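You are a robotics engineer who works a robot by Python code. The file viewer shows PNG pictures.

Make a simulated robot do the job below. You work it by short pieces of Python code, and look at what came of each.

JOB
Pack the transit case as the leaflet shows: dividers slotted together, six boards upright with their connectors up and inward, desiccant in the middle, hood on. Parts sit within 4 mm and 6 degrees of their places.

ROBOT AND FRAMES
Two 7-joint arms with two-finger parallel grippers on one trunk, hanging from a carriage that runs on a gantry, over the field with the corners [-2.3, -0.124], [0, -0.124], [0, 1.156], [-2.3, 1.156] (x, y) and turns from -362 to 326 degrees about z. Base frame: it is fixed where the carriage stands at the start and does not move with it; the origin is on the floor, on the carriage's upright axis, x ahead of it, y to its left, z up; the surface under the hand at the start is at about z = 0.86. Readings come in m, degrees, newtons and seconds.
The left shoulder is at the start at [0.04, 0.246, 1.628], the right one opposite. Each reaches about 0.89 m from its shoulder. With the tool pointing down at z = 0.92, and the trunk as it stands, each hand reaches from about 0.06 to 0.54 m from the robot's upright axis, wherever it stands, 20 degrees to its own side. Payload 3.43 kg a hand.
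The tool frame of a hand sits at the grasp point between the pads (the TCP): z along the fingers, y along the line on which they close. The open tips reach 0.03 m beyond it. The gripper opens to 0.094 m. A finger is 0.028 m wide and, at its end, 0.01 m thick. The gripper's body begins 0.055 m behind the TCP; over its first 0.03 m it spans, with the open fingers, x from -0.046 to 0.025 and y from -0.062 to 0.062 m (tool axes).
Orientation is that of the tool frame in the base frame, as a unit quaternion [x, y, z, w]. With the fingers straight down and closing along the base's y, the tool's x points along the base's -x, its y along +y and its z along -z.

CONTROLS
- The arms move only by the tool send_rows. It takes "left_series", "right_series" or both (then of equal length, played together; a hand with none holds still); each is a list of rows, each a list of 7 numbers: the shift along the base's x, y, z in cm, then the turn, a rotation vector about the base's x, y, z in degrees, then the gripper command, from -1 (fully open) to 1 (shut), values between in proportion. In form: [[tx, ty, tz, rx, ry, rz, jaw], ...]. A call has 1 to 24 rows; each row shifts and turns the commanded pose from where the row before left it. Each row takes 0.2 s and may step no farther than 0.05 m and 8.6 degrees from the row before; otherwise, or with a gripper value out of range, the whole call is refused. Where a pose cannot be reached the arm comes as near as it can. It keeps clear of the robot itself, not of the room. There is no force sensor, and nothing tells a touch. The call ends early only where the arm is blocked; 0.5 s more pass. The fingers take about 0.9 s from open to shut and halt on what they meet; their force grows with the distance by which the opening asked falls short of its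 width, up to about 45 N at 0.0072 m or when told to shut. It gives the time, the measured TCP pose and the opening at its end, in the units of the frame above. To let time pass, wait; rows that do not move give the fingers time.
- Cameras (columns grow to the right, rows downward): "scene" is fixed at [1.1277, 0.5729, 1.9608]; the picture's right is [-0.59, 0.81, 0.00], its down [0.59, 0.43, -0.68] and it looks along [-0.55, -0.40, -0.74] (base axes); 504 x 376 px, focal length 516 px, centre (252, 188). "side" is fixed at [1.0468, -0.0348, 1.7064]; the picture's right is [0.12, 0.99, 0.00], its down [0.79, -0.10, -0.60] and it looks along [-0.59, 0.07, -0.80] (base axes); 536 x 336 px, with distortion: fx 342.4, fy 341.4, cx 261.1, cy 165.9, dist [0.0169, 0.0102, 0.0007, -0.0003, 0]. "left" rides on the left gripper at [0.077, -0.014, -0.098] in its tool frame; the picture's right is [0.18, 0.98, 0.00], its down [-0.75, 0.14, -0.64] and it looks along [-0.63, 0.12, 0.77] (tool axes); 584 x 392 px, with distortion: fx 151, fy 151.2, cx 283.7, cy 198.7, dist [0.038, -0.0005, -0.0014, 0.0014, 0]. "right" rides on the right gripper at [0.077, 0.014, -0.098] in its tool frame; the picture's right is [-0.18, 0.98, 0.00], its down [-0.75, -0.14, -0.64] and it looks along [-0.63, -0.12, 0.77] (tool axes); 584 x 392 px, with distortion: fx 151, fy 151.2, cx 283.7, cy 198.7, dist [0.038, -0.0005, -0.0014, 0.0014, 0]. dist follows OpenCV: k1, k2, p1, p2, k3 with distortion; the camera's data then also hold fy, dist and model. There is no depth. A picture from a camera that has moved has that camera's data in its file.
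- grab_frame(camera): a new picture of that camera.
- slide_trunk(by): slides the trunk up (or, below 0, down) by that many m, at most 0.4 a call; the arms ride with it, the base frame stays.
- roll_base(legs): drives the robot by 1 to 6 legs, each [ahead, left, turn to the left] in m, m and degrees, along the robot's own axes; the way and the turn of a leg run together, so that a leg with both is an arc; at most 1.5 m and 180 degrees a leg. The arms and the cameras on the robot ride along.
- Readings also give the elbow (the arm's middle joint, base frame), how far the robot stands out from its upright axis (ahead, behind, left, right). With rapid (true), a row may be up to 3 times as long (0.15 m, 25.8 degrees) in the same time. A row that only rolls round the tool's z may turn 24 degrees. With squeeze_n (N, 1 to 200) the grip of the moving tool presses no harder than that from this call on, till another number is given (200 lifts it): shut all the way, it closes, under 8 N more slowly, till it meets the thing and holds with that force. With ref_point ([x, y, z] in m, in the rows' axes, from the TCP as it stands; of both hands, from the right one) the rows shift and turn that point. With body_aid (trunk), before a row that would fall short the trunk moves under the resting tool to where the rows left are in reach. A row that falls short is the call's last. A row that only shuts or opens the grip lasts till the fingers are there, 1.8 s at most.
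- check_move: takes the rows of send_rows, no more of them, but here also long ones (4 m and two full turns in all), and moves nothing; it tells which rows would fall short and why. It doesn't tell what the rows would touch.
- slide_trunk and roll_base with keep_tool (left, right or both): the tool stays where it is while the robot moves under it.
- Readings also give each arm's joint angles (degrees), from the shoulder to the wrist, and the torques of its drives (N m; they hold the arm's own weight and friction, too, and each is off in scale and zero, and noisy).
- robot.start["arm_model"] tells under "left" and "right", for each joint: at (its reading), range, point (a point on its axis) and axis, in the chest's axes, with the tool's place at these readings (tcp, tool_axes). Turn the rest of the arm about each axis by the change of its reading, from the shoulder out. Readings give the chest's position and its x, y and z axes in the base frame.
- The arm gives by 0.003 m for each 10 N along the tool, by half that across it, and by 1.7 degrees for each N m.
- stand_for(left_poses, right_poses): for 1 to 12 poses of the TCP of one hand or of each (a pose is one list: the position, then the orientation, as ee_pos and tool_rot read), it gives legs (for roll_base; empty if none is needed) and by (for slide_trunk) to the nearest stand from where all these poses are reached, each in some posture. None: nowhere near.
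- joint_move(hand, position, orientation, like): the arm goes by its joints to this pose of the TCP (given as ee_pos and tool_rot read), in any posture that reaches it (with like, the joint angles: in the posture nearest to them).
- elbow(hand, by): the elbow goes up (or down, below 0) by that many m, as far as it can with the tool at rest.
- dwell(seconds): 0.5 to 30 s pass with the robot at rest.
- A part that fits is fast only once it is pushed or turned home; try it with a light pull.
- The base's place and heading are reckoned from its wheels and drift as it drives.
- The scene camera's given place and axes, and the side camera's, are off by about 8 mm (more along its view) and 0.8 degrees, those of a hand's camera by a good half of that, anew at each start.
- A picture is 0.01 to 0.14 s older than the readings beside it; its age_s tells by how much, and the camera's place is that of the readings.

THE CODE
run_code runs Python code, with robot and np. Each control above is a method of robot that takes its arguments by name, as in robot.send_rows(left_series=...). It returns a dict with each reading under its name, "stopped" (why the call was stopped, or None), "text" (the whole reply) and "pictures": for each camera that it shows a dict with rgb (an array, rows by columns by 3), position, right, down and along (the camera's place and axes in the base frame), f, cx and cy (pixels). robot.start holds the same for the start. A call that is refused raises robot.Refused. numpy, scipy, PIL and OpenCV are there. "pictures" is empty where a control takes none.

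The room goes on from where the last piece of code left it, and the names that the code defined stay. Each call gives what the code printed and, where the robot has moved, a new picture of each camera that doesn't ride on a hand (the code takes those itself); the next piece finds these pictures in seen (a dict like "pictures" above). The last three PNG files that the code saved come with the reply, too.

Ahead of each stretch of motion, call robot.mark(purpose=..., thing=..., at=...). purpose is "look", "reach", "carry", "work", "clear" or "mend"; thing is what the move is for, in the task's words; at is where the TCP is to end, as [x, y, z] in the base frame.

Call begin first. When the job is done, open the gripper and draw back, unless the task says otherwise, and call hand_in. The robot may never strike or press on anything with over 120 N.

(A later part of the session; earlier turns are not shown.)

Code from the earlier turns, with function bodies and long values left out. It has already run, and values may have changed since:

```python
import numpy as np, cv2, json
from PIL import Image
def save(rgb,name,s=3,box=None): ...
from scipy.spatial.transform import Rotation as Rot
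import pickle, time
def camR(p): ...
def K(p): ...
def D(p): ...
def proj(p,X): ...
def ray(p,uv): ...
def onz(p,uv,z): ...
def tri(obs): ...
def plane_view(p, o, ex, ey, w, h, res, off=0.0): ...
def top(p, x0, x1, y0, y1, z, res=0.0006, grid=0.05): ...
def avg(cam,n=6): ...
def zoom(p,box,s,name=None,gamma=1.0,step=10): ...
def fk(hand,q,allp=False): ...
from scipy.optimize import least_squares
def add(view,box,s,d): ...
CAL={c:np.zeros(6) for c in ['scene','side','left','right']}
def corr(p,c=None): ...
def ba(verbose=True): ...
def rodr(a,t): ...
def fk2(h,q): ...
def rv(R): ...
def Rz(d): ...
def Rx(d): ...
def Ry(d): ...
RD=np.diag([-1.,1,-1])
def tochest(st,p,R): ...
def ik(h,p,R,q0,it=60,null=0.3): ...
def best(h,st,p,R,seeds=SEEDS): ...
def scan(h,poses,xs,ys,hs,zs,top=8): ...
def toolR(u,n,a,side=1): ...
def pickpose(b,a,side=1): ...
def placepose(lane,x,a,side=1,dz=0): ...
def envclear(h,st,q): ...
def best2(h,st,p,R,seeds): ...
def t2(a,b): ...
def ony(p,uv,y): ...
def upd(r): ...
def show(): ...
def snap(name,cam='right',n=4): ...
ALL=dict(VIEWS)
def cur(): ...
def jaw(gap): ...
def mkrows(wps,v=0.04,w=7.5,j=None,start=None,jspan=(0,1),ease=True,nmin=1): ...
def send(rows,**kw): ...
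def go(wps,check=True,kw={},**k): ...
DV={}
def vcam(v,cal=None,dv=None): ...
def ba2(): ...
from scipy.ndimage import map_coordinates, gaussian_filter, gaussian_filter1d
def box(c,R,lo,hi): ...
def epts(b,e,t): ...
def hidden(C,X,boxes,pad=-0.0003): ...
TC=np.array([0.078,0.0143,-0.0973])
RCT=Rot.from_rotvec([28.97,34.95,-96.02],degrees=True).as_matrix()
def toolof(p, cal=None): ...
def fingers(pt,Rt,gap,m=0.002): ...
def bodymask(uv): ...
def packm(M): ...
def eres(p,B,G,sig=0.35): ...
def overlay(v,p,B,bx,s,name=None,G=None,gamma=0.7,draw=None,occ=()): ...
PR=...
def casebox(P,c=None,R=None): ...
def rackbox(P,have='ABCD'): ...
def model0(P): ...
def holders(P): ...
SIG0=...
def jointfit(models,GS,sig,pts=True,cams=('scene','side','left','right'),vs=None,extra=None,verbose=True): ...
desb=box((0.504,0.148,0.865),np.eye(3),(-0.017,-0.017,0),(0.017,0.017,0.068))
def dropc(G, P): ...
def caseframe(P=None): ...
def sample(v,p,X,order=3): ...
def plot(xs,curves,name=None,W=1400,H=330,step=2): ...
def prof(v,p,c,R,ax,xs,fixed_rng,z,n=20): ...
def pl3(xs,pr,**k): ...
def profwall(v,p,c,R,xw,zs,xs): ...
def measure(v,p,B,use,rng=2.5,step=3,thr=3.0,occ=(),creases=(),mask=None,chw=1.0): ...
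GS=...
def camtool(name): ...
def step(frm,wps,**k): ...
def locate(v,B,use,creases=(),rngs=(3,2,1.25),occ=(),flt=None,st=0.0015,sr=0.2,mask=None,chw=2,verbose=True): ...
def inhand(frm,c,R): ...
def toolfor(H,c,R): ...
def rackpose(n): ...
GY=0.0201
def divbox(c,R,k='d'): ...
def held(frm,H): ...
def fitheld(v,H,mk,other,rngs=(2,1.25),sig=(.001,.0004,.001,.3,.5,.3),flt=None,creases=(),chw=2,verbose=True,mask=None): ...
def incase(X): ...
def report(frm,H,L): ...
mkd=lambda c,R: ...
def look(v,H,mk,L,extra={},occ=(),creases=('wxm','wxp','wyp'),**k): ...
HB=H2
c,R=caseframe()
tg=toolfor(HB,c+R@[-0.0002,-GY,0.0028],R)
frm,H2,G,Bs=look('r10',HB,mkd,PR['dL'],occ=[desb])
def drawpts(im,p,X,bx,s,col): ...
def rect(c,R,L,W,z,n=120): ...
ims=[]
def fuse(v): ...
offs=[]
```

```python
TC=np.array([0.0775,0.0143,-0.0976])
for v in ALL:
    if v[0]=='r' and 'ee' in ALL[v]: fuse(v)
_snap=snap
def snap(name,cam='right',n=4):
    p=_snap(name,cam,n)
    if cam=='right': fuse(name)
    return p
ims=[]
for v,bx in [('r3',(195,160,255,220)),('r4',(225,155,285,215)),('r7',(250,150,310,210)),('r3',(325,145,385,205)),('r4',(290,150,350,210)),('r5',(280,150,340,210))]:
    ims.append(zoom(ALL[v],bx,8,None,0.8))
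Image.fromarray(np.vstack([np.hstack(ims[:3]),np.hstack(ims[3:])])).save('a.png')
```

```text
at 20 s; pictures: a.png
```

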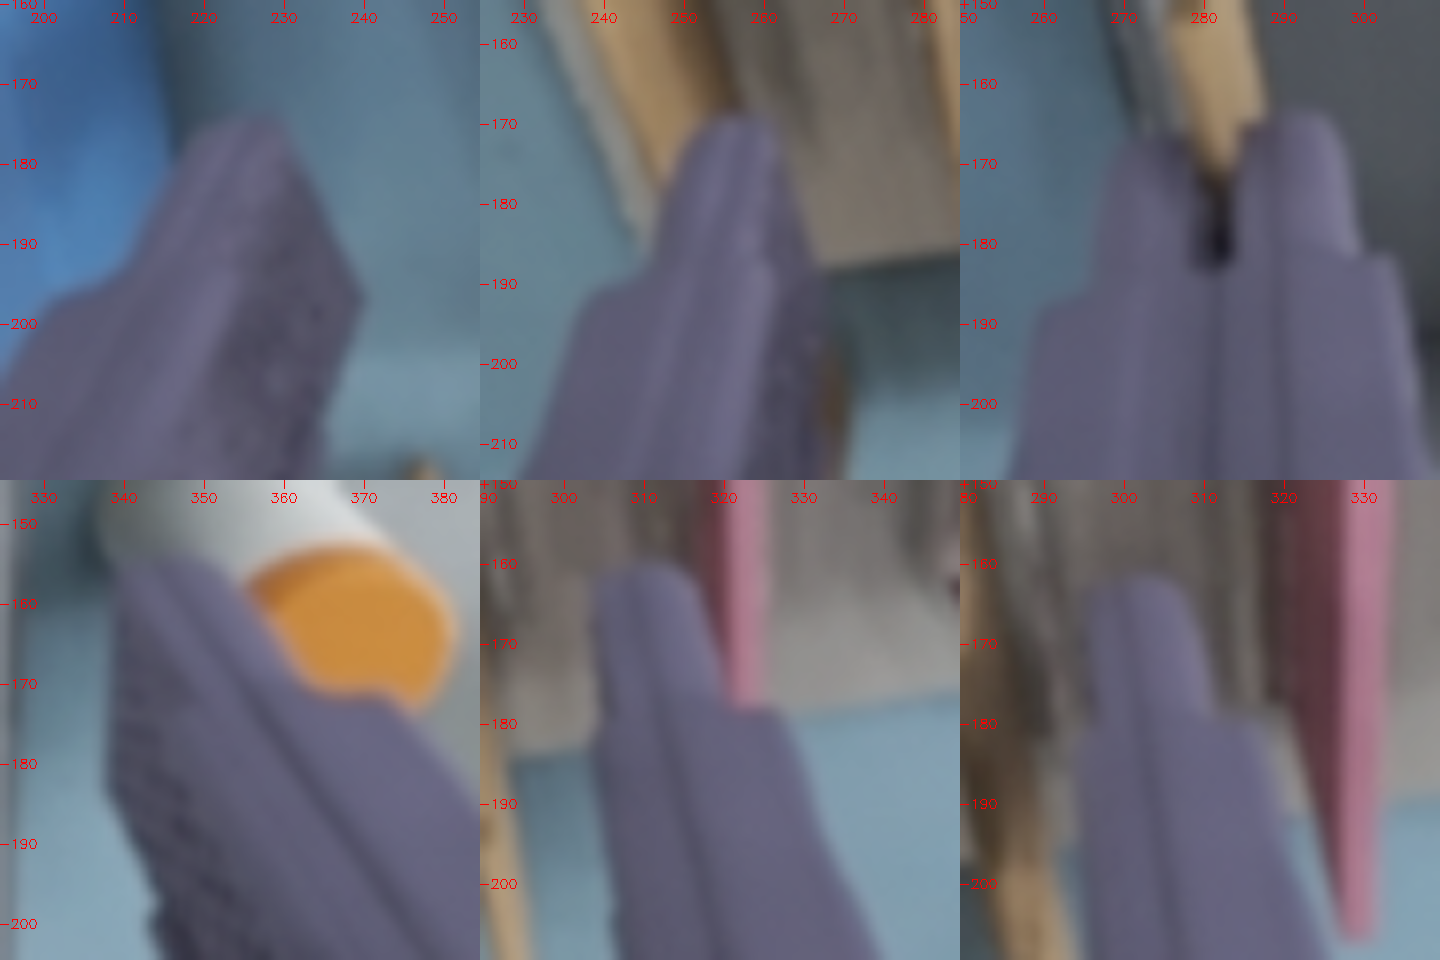

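```python
FO=[(0.0939,-1,'f',(229.6,173.6)),(0.0356,-1,'f',(260.5,168.7)),(0.0029,-1,'f',(278,166.3)),(0.0939,1,'f',(339.5,154.3)),(0.0356,1,'f',(304,160.8)),(0.0214,1,'f',(295.5,162.4)),(0.0029,1,'f',(284.5,164.6)),(0.0939,-1,'b',(240.4,197)),(0.0939,1,'b',(337.5,183)),
(0.0939,-1,'s',(201,197.5)),(0.0356,-1,'s',(237.8,191.5)),(0.0029,-1,'s',(259.2,187.8)),(0.0939,1,'s',(372.5,170.7)),(0.0356,1,'s',(326.5,177.8)),(0.0214,1,'s',(316.3,179.3)),(0.0029,1,'s',(303.6,181.3))]
PR.update(fd=0.001,fw=0.014,fz=0.03,sx=0.014,sy=0.017,sz=0.013)
def toolcam(cal):
    p={k:ALL['r3'][k] for k in('f','fy','cx','cy','dist','cam')}; p['position']=TC.copy(); p['right'],p['down'],p['along']=RCT
    q=corr(p,cal); q['cx']-=0.5; q['cy']-=0.5; return q
def fres(P,cal):
    X=[({'f':P['fw'],'b':-P['fw'],'s':P['sx']}[k],s*(g/2+(P['sy'] if k=='s' else P['fd'])),P['sz'] if k=='s' else P['fz']) for g,s,k,_ in FO]
    return ((proj(toolcam(cal['right']),X)-np.array([o[3] for o in FO]))/0.4).ravel()
ks=['fd','fw','fz','sx','sy','sz']
def f(x):
    P={**PR,**dict(zip(ks,x[3:]))}; return np.r_[fres(P,{'right':np.r_[x[:3],CAL['right'][3:]]}),(P['fz']-0.03)/0.0003,(P['fw']-0.014)/0.001,x[:3]/0.01]
r=least_squares(f,np.r_[CAL['right'][:3],[PR[k] for k in ks]],x_scale=0.001)
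print(np.round(r.x*1000,1),np.round(np.sqrt(np.diag(np.linalg.inv(r.jac.T@r.jac)))*1000,1),np.round(r.fun[:32]*0.4,1), CAL['right'][:3]*1000)
PR.update(dict(zip(ks,r.x[3:])))
```

```text
[-0.7 -4.1  7.1  1.6 14.1 30.  15.  14.5 -1.1] [0.1 0.3 0.8 0.2 0.2 0.3 0.5 0.2 0.8] [-0.5 -0.2 -0.4 -0.2  0.1 -0.8 -0.4  0.9 -0.2  0.4  0.   0.2  0.5 -0.2
  0.  -0.  -0.2  0.   0.1 -1.   0.1 -0.3  0.1  0.3  0.3  0.2  0.5  0.1
  0.2  0.2 -0.5  0.2] [ 0.67939022 -3.96094123  5.49972345]
at 20 s; pictures: none, as the robot has not moved
```

```python
CAL['right'][:3]=r.x[:3]
for v in DV:
    if v not in('r0','l0'): DV[v]=DV[v]*0.3
PR.update(hx=HB[0][0],hy=0.0,hz=HB[0][2],hr=0.,hp=0.,hw=0.)
def HH(P): return np.array([P['hx'],P['hy'],P['hz']]),Rot.from_rotvec([P['hr'],P['hp'],P['hw']]).as_matrix()@RD
def model1(P):
    B={**casebox(P),**rackbox(P,'ACD')}; H=HH(P)
    return lambda pt,Rt,v: {**B,'H':box(*held((pt,Rt),H),(-P['dL'],-P['dT'],0),(P['dL'],P['dT'],P['dH']))}
MODELS={v:model0 for v in ['s0','d0','l0','r0','r1','r2','r3','r4','r5','r6']}
MODELS.update({v:model1 for v in ['r7','r8','r9','r10']})
SIG1={**SIG0,'hx':.003,'hy':.001,'hz':.003,'hr':.005,'hp':.01,'hw':.005,'fd':.002,'fw':.001,'fz':.0003,'sx':.003,'sy':.003,'sz':.003}
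def ex(P,cal): return np.r_[fres(P,cal),(P['fz']-0.03)/0.0003,(P['fw']-0.014)/0.001]
t0=time.time()
# first pass with the earlier edge points, then measure anew
jointfit(MODELS,{v:GS[v] for v in MODELS},SIG1,extra=ex,verbose=False)
for v in MODELS:
    p=vcam(v); B=MODELS[v](PR)
    if callable(B): B=B(*toolof(p),v)
    mask=(lambda uv: uv[:,1]>152) if v=='l0' else None
    GS[v]=dropc(packm(measure(v,p,B,[k for k in B if k!='floor'],1.25,occ=holders(PR)+[desb],creases=('wxm','wxp','wyp') if v in('r3','r7','r8','r9','r10') else (),mask=mask,chw=2)),PR)
jointfit(MODELS,{v:GS[v] for v in MODELS},SIG1,extra=ex)
print(time.time()-t0)
for v in ['r7','r8','r9','r10']: print(v,np.round(camtool(v)[0],4),ALL[v]['ee']); report(camtool(v),HH(PR),PR['dL'])
B=model1(PR)(*camtool('r10'),'r10')
overlay('r10',vcam('r10'),B,(195,0,385,250),6,'a.png',GS['r10'])
```

```text
cost 458.2632799032411 5069
scene [-8.4 -2.  -2.4] [ 0.54 -0.25 -0.42] [3.4 3.7 2. ]
side [0.9 6.2 0.7] [0.03 0.19 0.25] [2.7 3.2 1.6]
left [-0.4  5.2 -4.2] [ 0.12  0.01 -0.28] [2.1 2.2 2. ]
right [-0.6 -4.2  7. ] [0.41 0.1  0.09] [0.2 0.3 0.7]
l0 [ 0.5 -0.1  2.6] [ 0.19 -0.08 -0.21]
r0 [-2.9  2.2  3.3] [-0.19 -0.   -0.2 ]
r1 [ 0.5 -0.4 -0.4] [-0.04 -0.04 -0.06]
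r2 [-0.1  0.7  0.4] [ 0.   -0.16  0.09]
r3 [ 0.  -0.7 -1.2] [ 0.01  0.05 -0.05]
r4 [0.5 0.2 0.5] [ 0.08 -0.01  0.07]
r5 [-0.4  0.1 -0.5] [0.05 0.03 0.06]
r6 [-0.2  0.2  0.1] [0.09 0.01 0.12]
r7 [-0.4  0.8  0.1] [-0.01 -0.   -0.05]
r8 [ 0.7 -1.  -0.9] [-0.04 -0.06 -0.03]
r9 [-0.1 -0.1 -0.6] [-0.01 -0.04  0.  ]
r10 [-0.5  0.   2.1] [-0.01  0.12 -0.04]
zt 0.8626(0.8), kx 0.4753(0.4), ky 0.0663(0.3), kyaw -0.0192(1.4), kL 0.1049(0.2), kW 0.0389(0.1), kH 0.0487(0.3), kw 0.0039(0.0), lw 0.0048(0.1), lz1 0.0389(0.6), lz0 0.0314(0.4), px 0.7186(0.6), py -0.0237(0.4), pyaw -0.0013(1.8), pL 0.0590(0.1), pW 0.0993(0.2), pH 0.0044(0.4), dL 0.0989(0.2), dH 0.0562(0.3), dT 0.0017(0.1), cL 0.0327(0.2), cH 0.0564(0.3), cT 0.0023(0.1), Ax 0.7185(0.6), Ay -0.0911(0.4), Ayaw -0.0002(1.8), Alean -0.0026(3.6), Bx 0.7188(0.6), By -0.0459(0.4), Byaw -0.0006(1.6), Blean -0.0042(2.8), Cx 0.7189(0.6), Cy -0.0015(0.5), Cyaw 0.0056(3.7), Clean 0.0442(7.1), Dx 0.7192(0.6), Dy 0.0437(0.5), Dyaw 0.0026(2.6), Dlean 0.0470(6.3), hx -0.0009(0.7), hy 0.0010(0.2), hz 0.0727(2.3), hr -0.0052(3.3), hp 0.0008(7.4), hw -0.0016(2.1), fd 0.0016(0.2), fw 0.0141(0.2), fz 0.0300(0.2), sx 0.0151(0.5), sy 0.0145(0.2), sz -0.0012(0.7)
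96.64173984527588
r7 [0.476  0.0452 0.9943] [0.4759 0.0446 0.994 ]
ends in case mm [[-96.3, -21.3, 58.3], [101.4, -20.0, 59.8]] rot [-0.16 -0.41  0.36]
r8 [0.4728 0.0455 0.9896] [0.4711 0.0467 0.99  ]
ends in case mm [[-99.9, -20.3, 54.1], [97.8, -19.5, 54.6]] rot [ 0.27 -0.15  0.22]
r9 [0.4723 0.0463 0.971 ] [0.4725 0.0458 0.9717]
ends in case mm [[-100.6, -19.6, 35.7], [97.2, -18.5, 35.8]] rot [ 0.32 -0.05  0.34]
r10 [0.4719 0.0448 0.9458] [0.4731 0.0451 0.9441]
ends in case mm [[-100.2, -21.2, 9.6], [97.5, -20.3, 11.5]] rot [ 0.14 -0.55  0.26]
at 20 s; pictures: a.png
```

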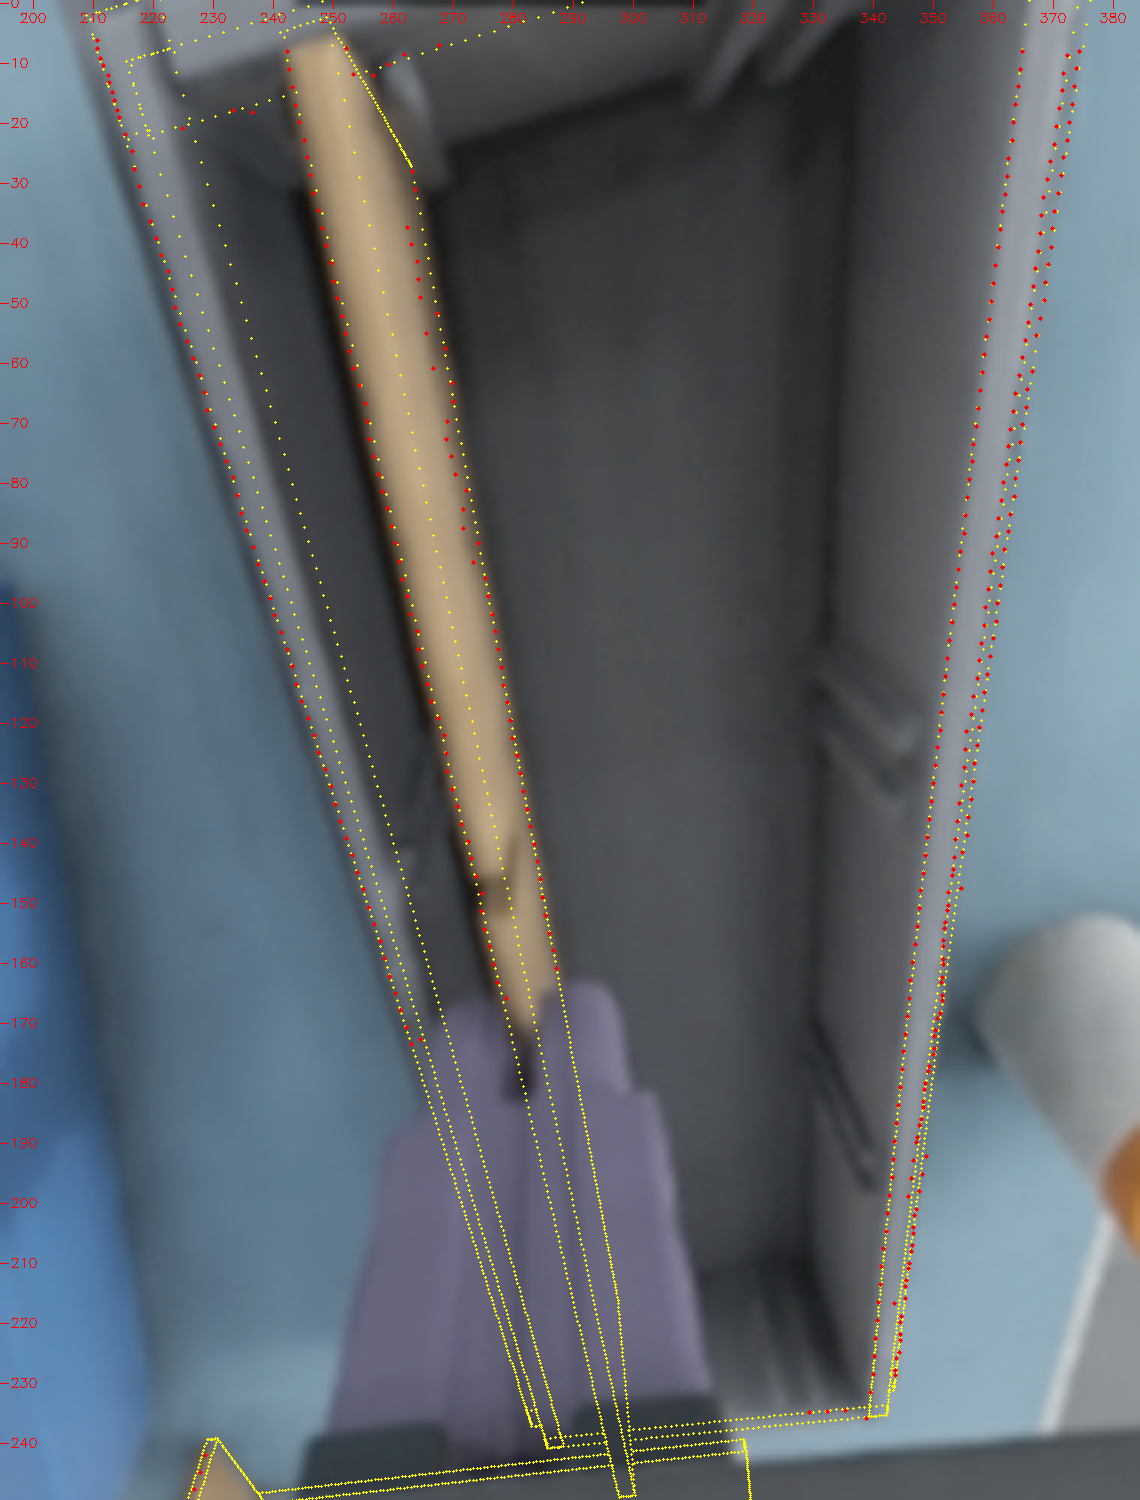

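```python
def caseedges(P,c,R):
    # samples on rim edges (sign: brighter towards the rim top) and on the ledge's outer edge (bluer outside)
    L,W,H,w,l=P['kL'],P['kW'],P['kH'],P['kw'],P['lw']; X=[];N=[];T=[];ID=[]
    for s in(-1,1):
        for j,(off,z,sg,ty) in enumerate([(0,H,-1,0),(-w,H,1,0),(l,P['lz1'],1,1)]):
            t=np.arange(-L+0.007,L-0.007,0.003); t=t[np.abs(np.abs(t)-0.033)>0.006] if off<0 else t
            X.append(np.c_[t,0*t+s*(W+off),0*t+z]); N.append(np.tile([0,s*sg,0],(len(t),1))); T+= [ty]*len(t); ID+=[j+(3 if s>0 else 0)]*len(t)
            t=np.arange(-W+0.007,W-0.006,0.0015); X.append(np.c_[0*t+s*(L+off),t,0*t+z]); N.append(np.tile([s*sg,0,0],(len(t),1))); T+=[ty]*len(t); ID+=[6+j+(3 if s>0 else 0)]*len(t)
    return c+np.concatenate(X)@R.T,np.concatenate(N)@R.T,np.array(T),np.array(ID)
def caseloc(v,occ=(),rng=0.004,verbose=True,st=0.002,sr=0.15,d0=None):
    img=ALL[v]['rgb'].astype(np.float32); lum=img.mean(2); chroma=(img[...,2]-img[...,0])/(lum+20)*150
    GR=[[gaussian_filter(a,0.5,order=o) for o in((0,1),(1,0))] for a in(lum,chroma)]
    p=vcam(v,None,np.zeros(6)); X,N,T,ID=caseedges(PR,*caseframe()); uv=proj(p,X)
    ok=~hidden(p['position'],X,list(casebox(PR).values()))&~hidden(p['position'],X,list(occ)+fingers(*toolof(p),ALL[v]['gap']),0.0015)&~bodymask(uv)&(uv[:,0]>3)&(uv[:,0]<580)&(uv[:,1]>-5)
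    X,N,T,ID=X[ok],N[ok],T[ok],ID[ok]; uv=uv[ok]
    tg=proj(p,X+np.cross(N,[0,0,1])*1e-4)-uv; n=np.c_[-tg[:,1],tg[:,0]]; n/=np.linalg.norm(n,axis=1,keepdims=True); n*=np.sign(((proj(p,X+N*1e-4)-uv)*n).sum(1))[:,None]
    def resp(u):
        out=np.zeros(u.shape[:-1])
        for t in(0,1):
            m=T==t; co=[u[...,m,1],u[...,m,0]]
            out[...,m]=map_coordinates(GR[t][0],co,order=1)*n[m,0]+map_coordinates(GR[t][1],co,order=1)*n[m,1]
        return out*(u[...,1]>2.5)
    J=np.stack([(proj(p,X-e*1e-4)-uv)/1e-4 for e in np.eye(3)],-1)
    g=np.arange(-rng,rng+1e-6,0.0004); Dg=np.stack(np.meshgrid(g,g,g,indexing='ij'),-1).reshape(-1,3)
    sc=np.tanh(resp(uv[None]+np.einsum('nij,kj->kni',J,Dg))/10).sum(1)-((Dg/0.003)**2).sum(1)
    d=np.r_[Dg[sc.argmax()],0,0,0] if d0 is None else d0
    for rg in(1.5,1.0):
        u=proj(vcam(v,None,d),X); ss=np.arange(-rg-.25,rg+.26,0.25); Rr=resp(u[None]+ss[:,None,None]*n[None]); Rr=gaussian_filter1d(Rr,1.0,axis=0,mode='nearest'); k=Rr.argmax(0); i=np.arange(len(X))
        good=(k>0)&(k<len(ss)-1)&(Rr[k,i]>2); k=np.clip(k,1,len(ss)-2); a,b,cc=Rr[k-1,i],Rr[k,i],Rr[k+1,i]
        m=u+n*(ss[k]+0.125*(a-cc)/np.minimum(a-2*b+cc,-1e-6))[:,None]
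        cnt=np.bincount(ID[good],minlength=12); w=good*np.minimum(1,b/8)*np.sqrt(np.minimum(1,6/np.maximum(cnt[ID],1)))*np.where(T==1,0.6,1)
        def f(d):
            e=((proj(vcam(v,None,d),X)-m)*n).sum(1)/0.3
            return np.r_[w*np.sign(e)*np.sqrt(2*np.log1p(e*e/2)),d[:3]/st,d[3:]/np.radians(sr)]
        r=least_squares(f,d,x_scale=0.001); d=r.x
    DV[v]=d; pt,Rt=camtool(v); e=((proj(vcam(v),X)-m)*n).sum(1)
    CM[v]=(m[good],n[good],X[good],ID[good],w[good])
    if verbose: print(v,'dv',np.round(d[:3]*1000,1),np.round(np.degrees(d[3:]),2),'sd',np.round(np.sqrt(np.diag(np.linalg.inv(r.jac.T@r.jac)))[:3]*1000,1),'tool',np.round(pt,4),np.round(np.degrees(rv(Rt@RD.T)),2),'res',{int(j):round(float(np.median(e[good&(ID==j)])),1) for j in range(12) if cnt[j]>2})
    return pt,Rt
CM={}
HB=(np.array([-0.0005,0.0008,0.0762]),Rot.from_rotvec([-0.003,0,0]).as_matrix()@RD)
print(inhand(camtool('r6'),*rackpose('B'))[0])
HB=inhand(camtool('r6'),*rackpose('B'))
caseloc('r3')
for v in ['r7','r8','r9','r10']:
    DV[v]=np.zeros(6); frm=caseloc(v,occ=[divbox(*held(camtool(v),HB))]); report(frm,HB,PR['dL'])
B={**casebox(PR),**mkd(*held(frm,HB))}
overlay('r10',vcam('r10'),B,(195,0,385,250),6,'a.png')
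```

```text
[-7.00028942e-04  7.71594245e-05  7.60639508e-02]
r3 dv [ 0.1 -0.8 -1. ] [-0.03  0.05 -0.06] sd [0.4 0.5 0.3] tool [0.4814 0.057  0.992 ] [ 0.06  0.05 -0.06] res {0: -0.1, 2: 0.6, 3: 0.0, 4: 0.1, 5: 0.7, 6: 0.0, 7: 0.0, 10: -0.1}
r7 dv [-0.2  0.8 -0.2] [-0.    0.08 -0.02] sd [0.4 0.5 0.3] tool [0.4761 0.0452 0.994 ] [-0.45 -0.38 -0.81] res {0: 0.1, 2: 0.8, 3: -0.0, 4: -0.0, 5: 0.7, 6: 0.0, 7: -0.0, 8: 0.6, 10: -0.1}
ends in case mm [[-96.5, -21.7, 55.2], [101.2, -21.4, 55.4]] rot [-0.79 -0.07  0.08]
r8 dv [ 0.5 -1.  -1. ] [-0.   -0.11  0.02] sd [0.4 0.4 0.3] tool [0.4727 0.0455 0.9896] [ 0.01 -0.25 -0.91] res {0: 0.2, 1: -0.8, 2: 0.8, 3: 0.1, 4: -0.1, 5: 0.7, 6: 0.1, 7: 0.0, 8: 0.4, 10: 0.1}
ends in case mm [[-100.1, -20.7, 51.1], [97.6, -20.7, 50.8]] rot [-0.33  0.06 -0.01]
r9 dv [ 0.7 -0.1 -0.8] [ 0.   -0.09  0.02] sd [0.3 0.4 0.2] tool [0.4732 0.0463 0.9709] [ 0.04 -0.16 -0.84] res {0: 0.1, 1: -0.1, 2: 0.8, 3: -0.0, 4: -0.1, 5: 0.7, 6: -0.0, 7: -0.0, 10: 0.1}
ends in case mm [[-99.8, -19.9, 32.5], [98.0, -19.8, 31.9]] rot [-0.31  0.16  0.05]
r10 dv [ 0.9  1.2 -0.9] [ 0.04 -0.11 -0.15] sd [0.2 0.3 0.2] tool [0.4736 0.0459 0.9431] [-0.11 -0.82 -1.04] res {0: 0.1, 1: -0.1, 2: 1.0, 3: -0.2, 4: -0.2, 5: 0.4, 7: -0.0, 10: 0.2}
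ends in case mm [[-98.4, -20.2, 3.5], [99.3, -20.7, 5.3]] rot [-0.45 -0.51 -0.15]
at 20 s; pictures: a.png
```

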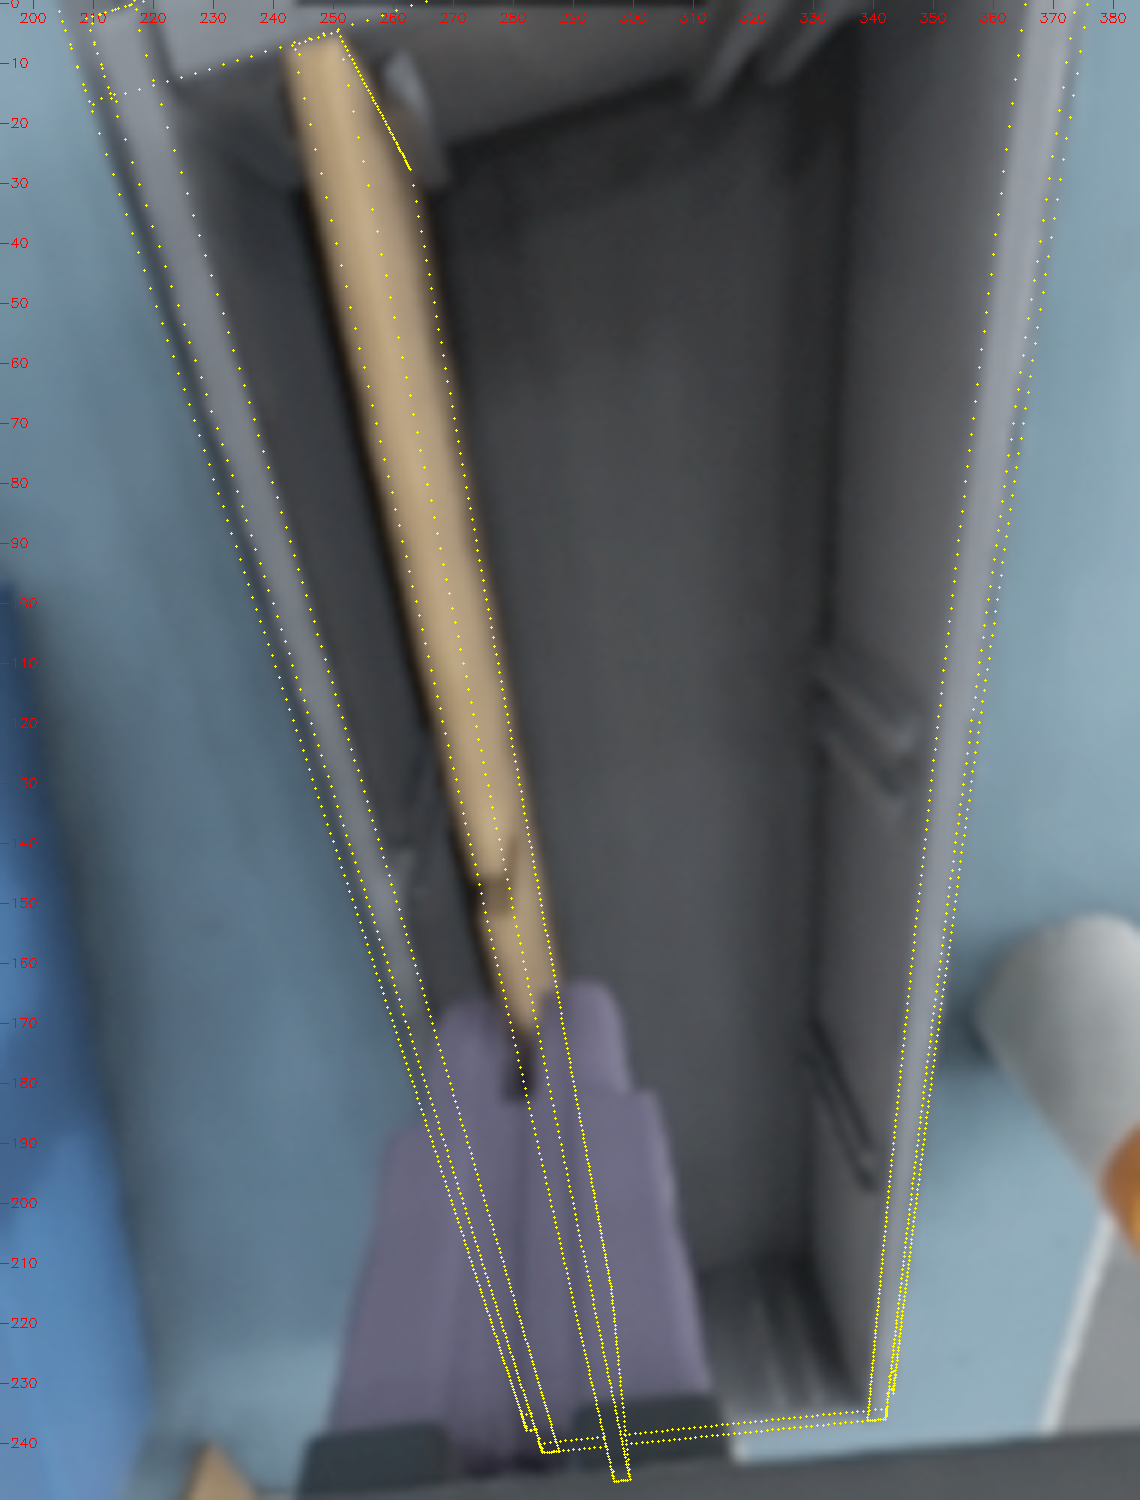

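```python
robot.mark(purpose='work',thing='long divider',at=[0.4736,0.046,0.9415])
r=send([[0,0,-0.22,0,0.3,0,1.0]]); show()
snap('r11'); DV['r11']=np.zeros(6); frm=caseloc('r11',occ=[divbox(*held(camtool('r11'),HB))]); report(frm,HB,PR['dL'])
Image.fromarray(np.hstack([zoom(ALL[v],(215,0,315,190),7,None,0.6) for v in ['r10','r11']])).save('a.png')
```

```text
{'t': 20.2, 'stopped': None, 'right_ee_pos': [0.4729, 0.0446, 0.9429], 'right_tool_rot': [0.007, 1.0, -0.004, 0.003], 'right_finger_gap': 0.0029, 'right_joint angles': [-12.0, -8.7, 41.9, 101.7, -20.7, -86.4, 13.9], 'right_joint torques': [3.48, 4.49, 0.25, 8.5, 0.09, 0.04, 0.05], 'robot x, y, heading': [0.0001, 0.252, 35.0], 'chest position': [-0.0007, 0.2487, 1.5177]}
r11 dv [-2.9  0.9 -0.6] [-0.    0.1  -0.08] sd [0.3 0.3 0.2] tool [0.4697 0.0461 0.9414] [-0.38 -0.25 -0.94] res {0: -0.0, 1: -0.1, 2: 0.9, 3: -0.3, 4: -0.1, 5: 0.6}
ends in case mm [[-103.1, -20.6, 2.8], [94.6, -20.8, 2.6]] rot [-0.72  0.06 -0.05]
at 20 s; pictures: scene, side, a.png
```

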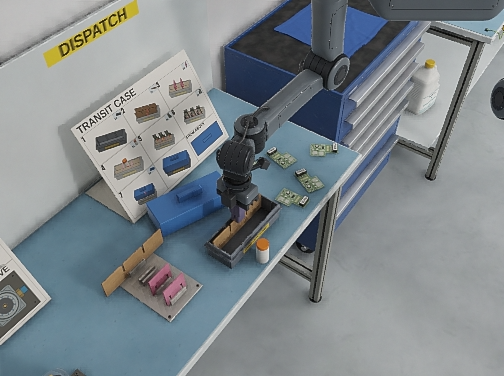

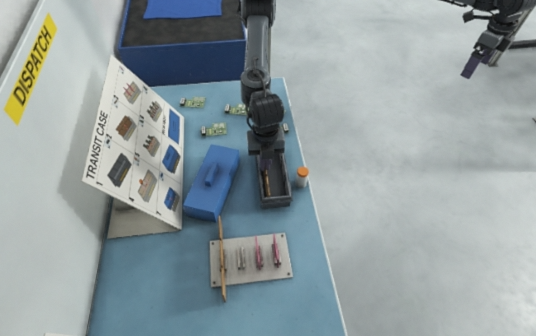

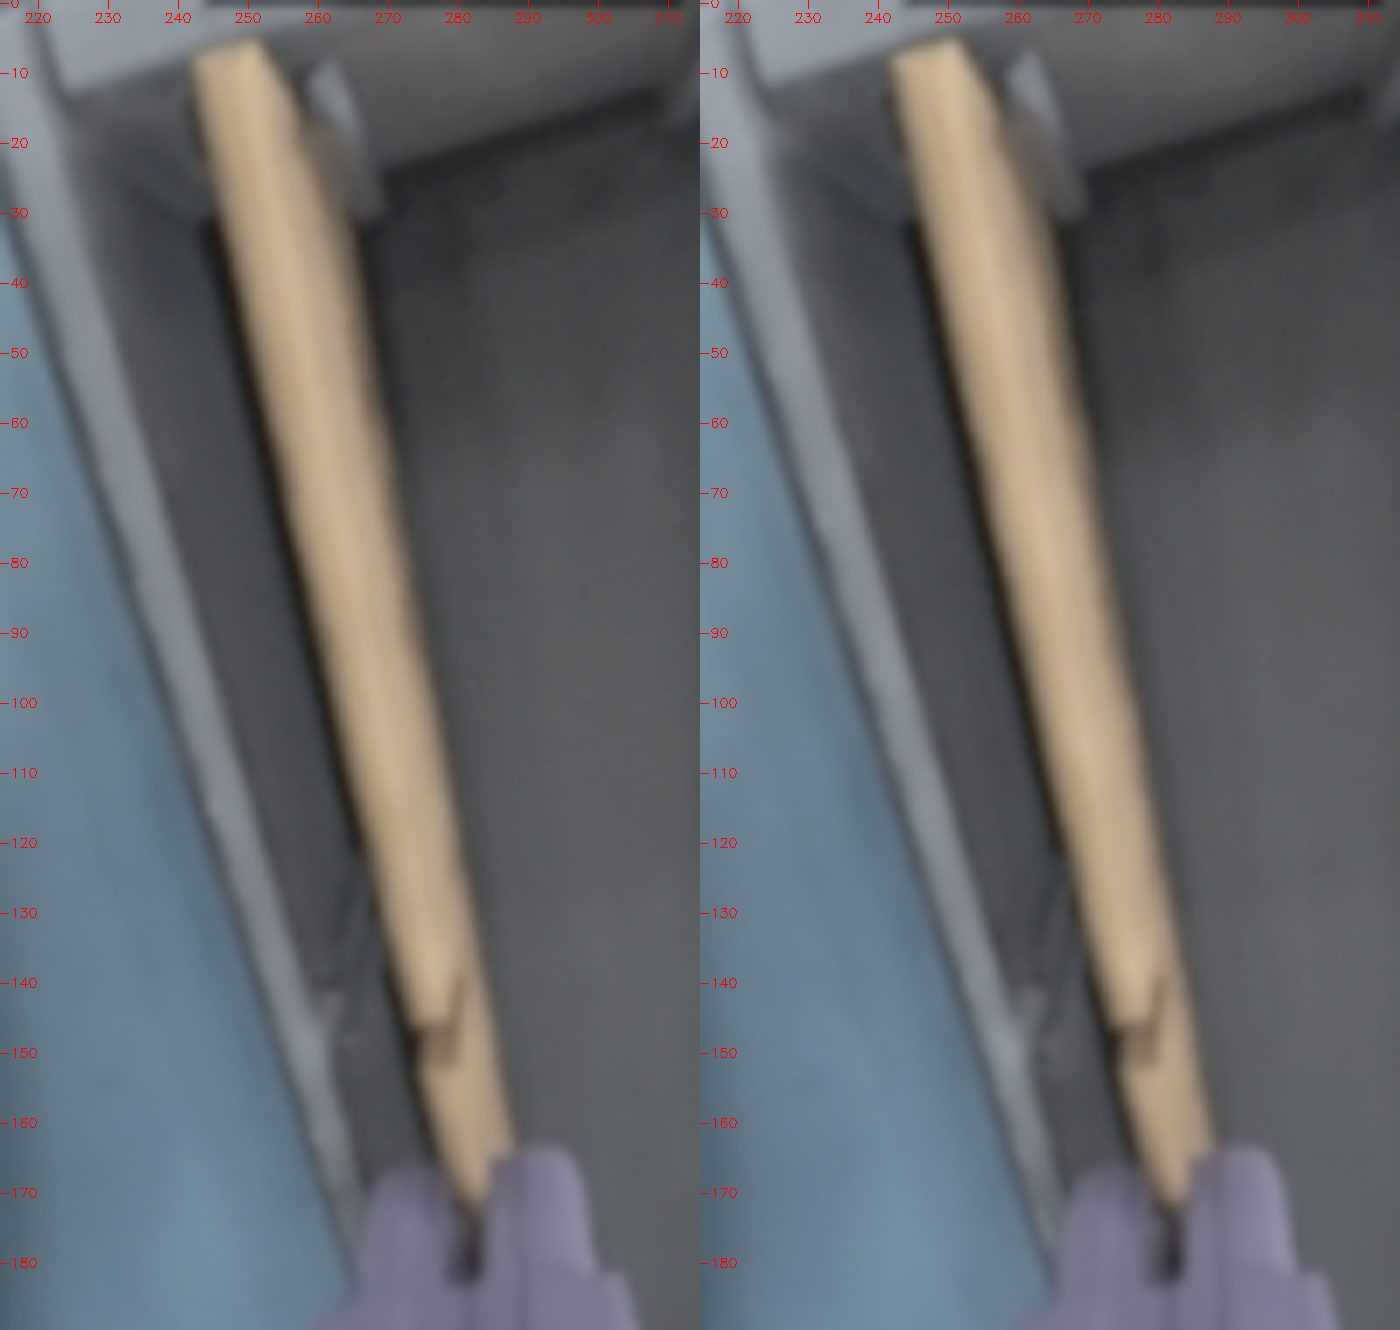

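```python
import re
robot.mark(purpose='clear',thing='long divider',at=[0.474,0.046,0.985])
r=send([[0,0,0,0,0,0,jaw(0.011)]])
frm=(np.array([0.4735,0.0461,0.9412]),frm[1])
robot.mark(purpose='reach',thing='long divider',at=[0.7185,-0.0911,0.943])
tg=(np.array([0.7185,-0.0911,0.943]),RD)
step(frm,[(frm[0]+[0,0,0.03],frm[1]),(frm[0]+[0.03,-0.005,0.052],frm[1]),(tg[0]+[-0.035,0.012,0.05],RD),(tg[0]+[0,0,0.028],RD),tg],j=jaw(0.026),jspan=(0.2,0.5),v=0.035)
snap('r12'); snap('s12','scene'); snap('d12','side')
B=rackbox(PR,'ACD')
frm=locate('r12',B,['plate','A','C','D'],occ=holders(PR),flt=dropc)
print(inhand(frm,*rackpose('A'))[0])
overlay('r12',vcam('r12'),B,(170,0,440,260),5,'a.png',GS['r12'])
zoom(ALL['s12'],(195,175,290,275),12,'b.png',0.7)
```

```text
n 12 asked [ 245.  -137.2    1.8] read [ 244.9 -137.7    0.4] pos [ 0.7176 -0.0934  0.9431] rot err [ 0.23  0.46 -0.34] gap 0.0257 q [24.8, 31.7, 42.1, 32.6, -13.6, -71.8, -2.5] tq [12.29, 15.69, 0.66, 8.15, 0.03, -0.14, 0.13]
r12 dv [ 0.  -0.9  0.5] [0.3  0.2  0.04] sd [0.3 0.2 0.2] cost 44.3/390 tool [ 0.7178 -0.0937  0.9436] [ 0.45  0.69 -0.32]
[-0.00163208  0.00199254  0.0765356 ]
at 24 s; pictures: scene, side, a.png, b.png
```

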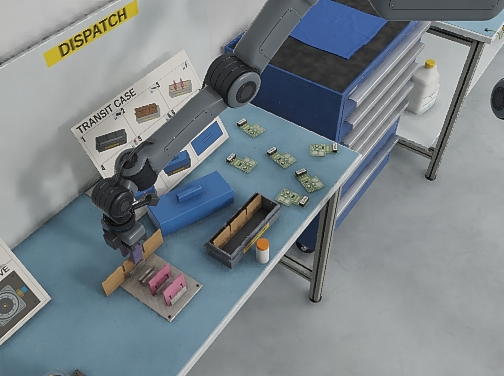

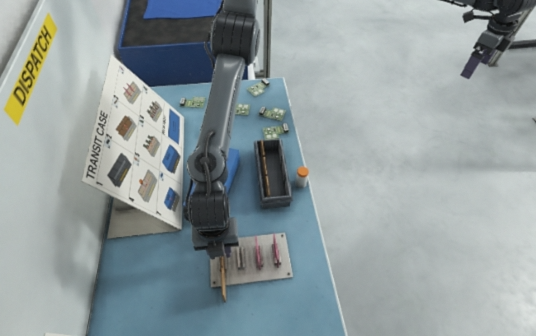

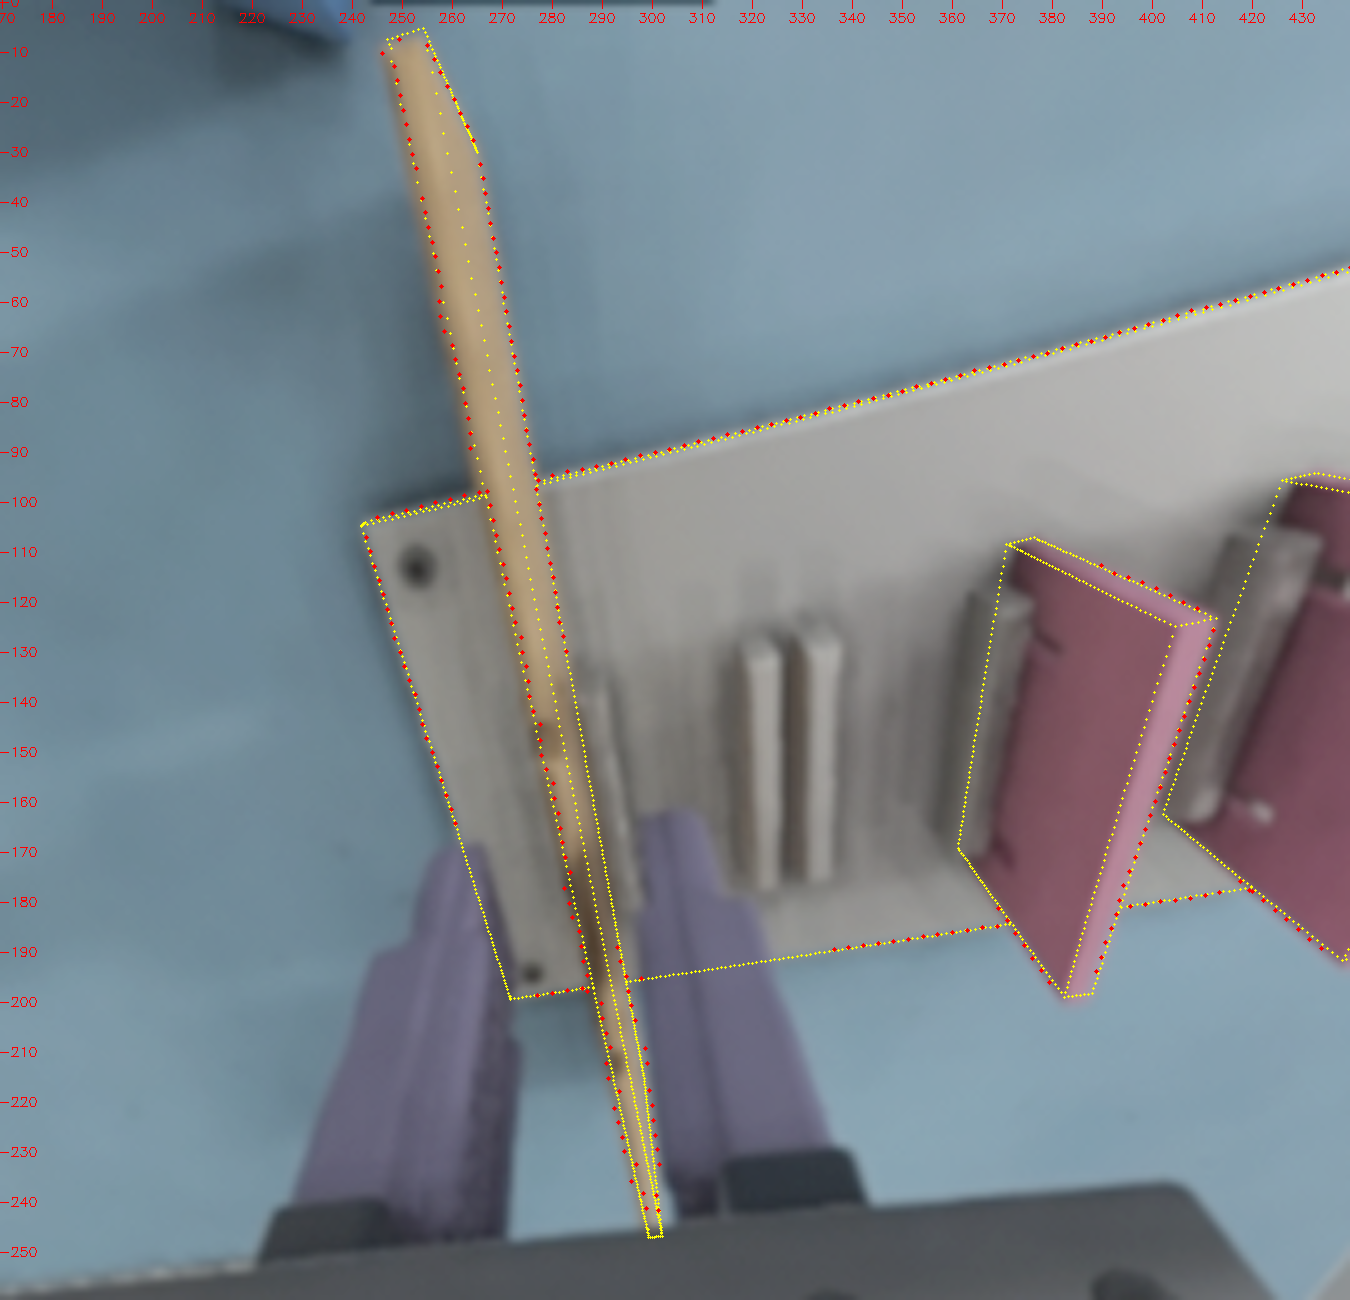

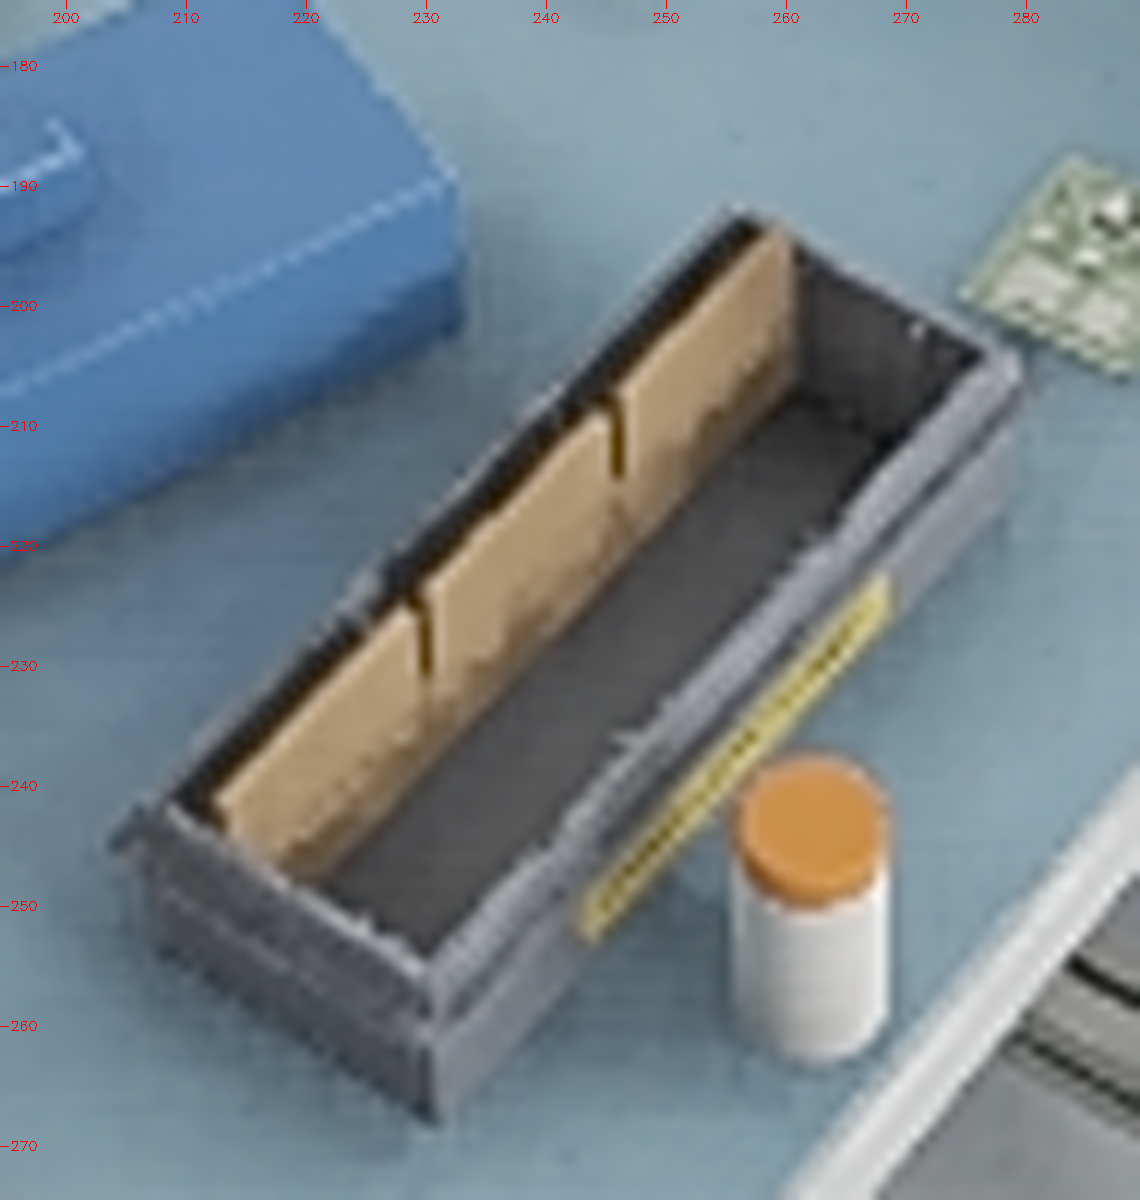

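```python
_src=open('/dev/null').read()
def caseloc(v,occ=(),rng=0.004,verbose=True,st=0.002,sr=0.15,d0=None):
    img=ALL[v]['rgb'].astype(np.float32); lum=img.mean(2); chroma=(img[...,2]-img[...,0])/(lum+20)*150
    GR=[[gaussian_filter(a,0.5,order=o) for o in((0,1),(1,0))] for a in(lum,chroma)]
    p=vcam(v,None,np.zeros(6)); X,N,T,ID=caseedges({**PR,'lw':PR['lw']-0.0006},*caseframe()); uv=proj(p,X)
    ok=~hidden(p['position'],X,list(casebox({**PR,'lw':PR['lw']-0.0006}).values()))&~hidden(p['position'],X,list(occ)+fingers(*toolof(p),ALL[v]['gap']),0.0015)&~bodymask(uv)&(uv[:,0]>3)&(uv[:,0]<580)&(uv[:,1]>-5)
    X,N,T,ID=X[ok],N[ok],T[ok],ID[ok]; uv=uv[ok]
    tg=proj(p,X+np.cross(N,[0,0,1])*1e-4)-uv; n=np.c_[-tg[:,1],tg[:,0]]; n/=np.linalg.norm(n,axis=1,keepdims=True); n*=np.sign(((proj(p,X+N*1e-4)-uv)*n).sum(1))[:,None]
    def resp(u):
        out=np.zeros(u.shape[:-1])
        for t in(0,1):
            m=T==t; co=[u[...,m,1],u[...,m,0]]
            if m.any(): out[...,m]=map_coordinates(GR[t][0],co,order=1)*n[m,0]+map_coordinates(GR[t][1],co,order=1)*n[m,1]
        return out*(u[...,1]>2.5)
    J=np.stack([(proj(p,X-e*1e-4)-uv)/1e-4 for e in np.eye(3)],-1)
    g=np.arange(-rng,rng+1e-6,0.0004); Dg=np.stack(np.meshgrid(g,g,g,indexing='ij'),-1).reshape(-1,3)
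    cnt=np.bincount(ID,minlength=12); wg=np.where(T==1,0.5,1)*20/np.maximum(cnt[ID],8)
    U=uv[None]+np.einsum('nij,kj->kni',J,Dg)
    sc=(np.tanh(sum(resp(U+n*o) for o in(-0.7,0,0.7))/30)*wg).sum(1)-((Dg/0.002)**2).sum(1)
    d=np.r_[Dg[sc.argmax()],0,0,0] if d0 is None else d0
    for rg in(2.0,1.0):
        u=proj(vcam(v,None,d),X); ss=np.arange(-rg-.25,rg+.26,0.25); Rr=resp(u[None]+ss[:,None,None]*n[None]); Rr=gaussian_filter1d(Rr,1.0,axis=0,mode='nearest'); k=Rr.argmax(0); i=np.arange(len(X))
        good=(k>0)&(k<len(ss)-1)&(Rr[k,i]>2)&(u[:,1]>4); k=np.clip(k,1,len(ss)-2); a,b,cc=Rr[k-1,i],Rr[k,i],Rr[k+1,i]
        m=u+n*(ss[k]+0.125*(a-cc)/np.minimum(a-2*b+cc,-1e-6)*good)[:,None]
        cnt=np.bincount(ID[good],minlength=12); w=good*np.minimum(1,b/8)*np.sqrt(np.minimum(1,6/np.maximum(cnt[ID],1)))*np.where(T==1,0.5,1)
        def f(d):
            e=((proj(vcam(v,None,d),X)-m)*n).sum(1)/0.3
            return np.r_[w*np.sign(e)*np.sqrt(2*np.log1p(e*e/2)),d[:3]/st,d[3:]/np.radians(sr)]
        r=least_squares(f,d,x_scale=0.001); d=r.x
    DV[v]=d; pt,Rt=camtool(v); e=((proj(vcam(v),X)-m)*n).sum(1)
    CM[v]=(m[good],n[good],X[good],ID[good],w[good])
    if verbose: print(v,'dv',np.round(d[:3]*1000,1),np.round(np.degrees(d[3:]),2),'sd',np.round(np.sqrt(np.diag(np.linalg.inv(r.jac.T@r.jac)))[:3]*1000,1),'tool',np.round(pt,4),np.round(np.degrees(rv(Rt@RD.T)),2),'res',{int(j):round(float(np.median(e[good&(ID==j)])),1) for j in range(12) if cnt[j]>2})
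    return pt,Rt
DV['r11']=np.zeros(6); f11=caseloc('r11',occ=[divbox(*held(camtool('r11'),HB))]); report(f11,HB,PR['dL'])
rows=mkrows([(np.array([0.7183,-0.0912,0.943]),RD)],start=frm,j=jaw(0.016))
r=send(rows+[[0,0,0,0,0,0,1.0]],squeeze_n=30); show()
snap('r13'); B=rackbox(PR,'ACD'); frm=locate('r13',B,['plate','C','D'],occ=holders(PR),flt=dropc)
HA=inhand(frm,*rackpose('A')); print(HA[0],np.degrees(rv(HA[1]@RD)))
HA2,G=fitheld('r13',HA,mkd,rackbox(PR,'CD'),rngs=(2.5,1.5))
c,R=caseframe()
tg=toolfor(HA,c+R@[-0.001,GY,PR['kH']+0.007],R); print(tg[0])
robot.mark(purpose='carry',thing='long divider',at=[0.475,0.0864,0.942])
p0=frm[0]
wps=[(p0+[0,0,0.035],frm[1]),(p0+[-0.002,0.002,0.068],frm[1]),(p0+[-0.035,0.028,0.082],frm[1]),(tg[0]+[0.025,-0.01,0.026],tg[1]),tg]
step(frm,wps,v=0.03)
def look(v,H,mk,L,extra={},occ=(),**k):
    if v not in ALL: snap(v)
    DV[v]=np.zeros(6); CB=casebox(PR)
    frm=caseloc(v,occ=list(occ)+list(extra.values())+list(mk(*held(camtool(v),H)).values()))
    H2,G=fitheld(v,H,mk,{**CB,**extra},**k); report(frm,H,L); report(frm,H2,L)
    return frm,H2,G,{**CB,**extra,**mk(*held(frm,H2))}
FL=0.003
def inside(n):
    c,R=caseframe(); o={}
    if n>0: o['B']=divbox(c+R@[0,-GY,FL],R)
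    if n>1: o['A']=divbox(c+R@[0,GY,FL],R)
    if n>2: o['C']=divbox(c+R@[-GX,0,FL],R@Rz(90),'c')
    if n>3: o['D']=divbox(c+R@[GX,0,FL],R@Rz(90),'c')
    return o
frm,H2,G,Bs=look('r14',HA,mkd,PR['dL'],inside(1),occ=[desb])
Image.fromarray(np.hstack([overlay('r14',vcam('r14'),Bs,(165,0,315,230),5,None,G),zoom(ALL['r14'],(165,0,315,230),5,None,0.6)])).save('a.png')
```

```text
r11 dv [-2.5  0.9 -1. ] [-0.04  0.32  0.04] sd [0.2 0.3 0.2] tool [0.4697 0.0462 0.9408] [-0.42 -0.02 -0.83] res {0: -0.2, 1: -0.0, 2: 0.6, 3: -0.6, 4: -0.0, 5: 0.2, 9: 0.4}
ends in case mm [[-103.3, -20.7, 2.6], [94.4, -20.5, 1.6]] rot [-0.77  0.29  0.07]
{'t': 25.1, 'stopped': None, 'right_ee_pos': [0.7172, -0.0908, 0.9428], 'right_tool_rot': [-0.002, 1.0, -0.002, 0.004], 'right_finger_gap': 0.0025, 'right_joint angles': [23.5, 30.6, 42.1, 35.0, -13.9, -71.5, -2.1], 'right_joint torques': [12.87, 16.32, 0.21, 7.73, 0.18, 0.05, 0.03], 'robot x, y, heading': [0.0001, 0.252, 35.0], 'chest position': [-0.0008, 0.2488, 1.5177]}
r13 dv [ 1.5 -0.4 -0. ] [0.23 0.13 0.2 ] sd [0.3 0.3 0.2] cost 21.3/264 tool [ 0.7189 -0.0904  0.9421] [-0.06 -0.43  0.42]
[ 0.00093697 -0.00059792  0.07507543] [0.08793972 0.4294198  0.42867173]
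held d [ 0.41 -0.   -0.05] [-0.07 -0.14 -0.01] cost 3.7/106
[0.47509942 0.0868771  0.99342887]
n 14 asked [-243.8  177.3   51.3] read [-241.2  178.7   50.2] pos [0.476  0.0879 0.993 ] rot err [-0.08 -0.26 -0.25] gap 0.0029 q [-11.0, -10.8, 37.8, 110.3, -22.2, -94.6, 18.8] tq [4.86, 3.04, -0.46, 8.86, 0.1, -0.11, 0.03]
r14 dv [ 0.4  0.2 -0.9] [ 0.   -0.03 -0.04] sd [0.4 0.4 0.4] tool [0.4769 0.0876 0.992 ] [-0.02 -0.73 -0.96] res {0: -0.3, 1: -0.0, 2: -0.1, 3: 0.2, 4: 0.5, 5: -0.5, 6: 0.0, 7: 0.1, 8: -0.6}
held d [0.5  0.77 0.07] [0.47 0.07 0.13] cost 8.9/112
ends in case mm [[-97.7, 21.2, 53.8], [100.0, 20.2, 54.9]] rot [-0.1  -0.31 -0.29]
ends in case mm [[-97.2, 21.7, 54.0], [100.5, 21.2, 54.8]] rot [ 0.37 -0.23 -0.15]
at 28 s; pictures: scene, side, a.png
```

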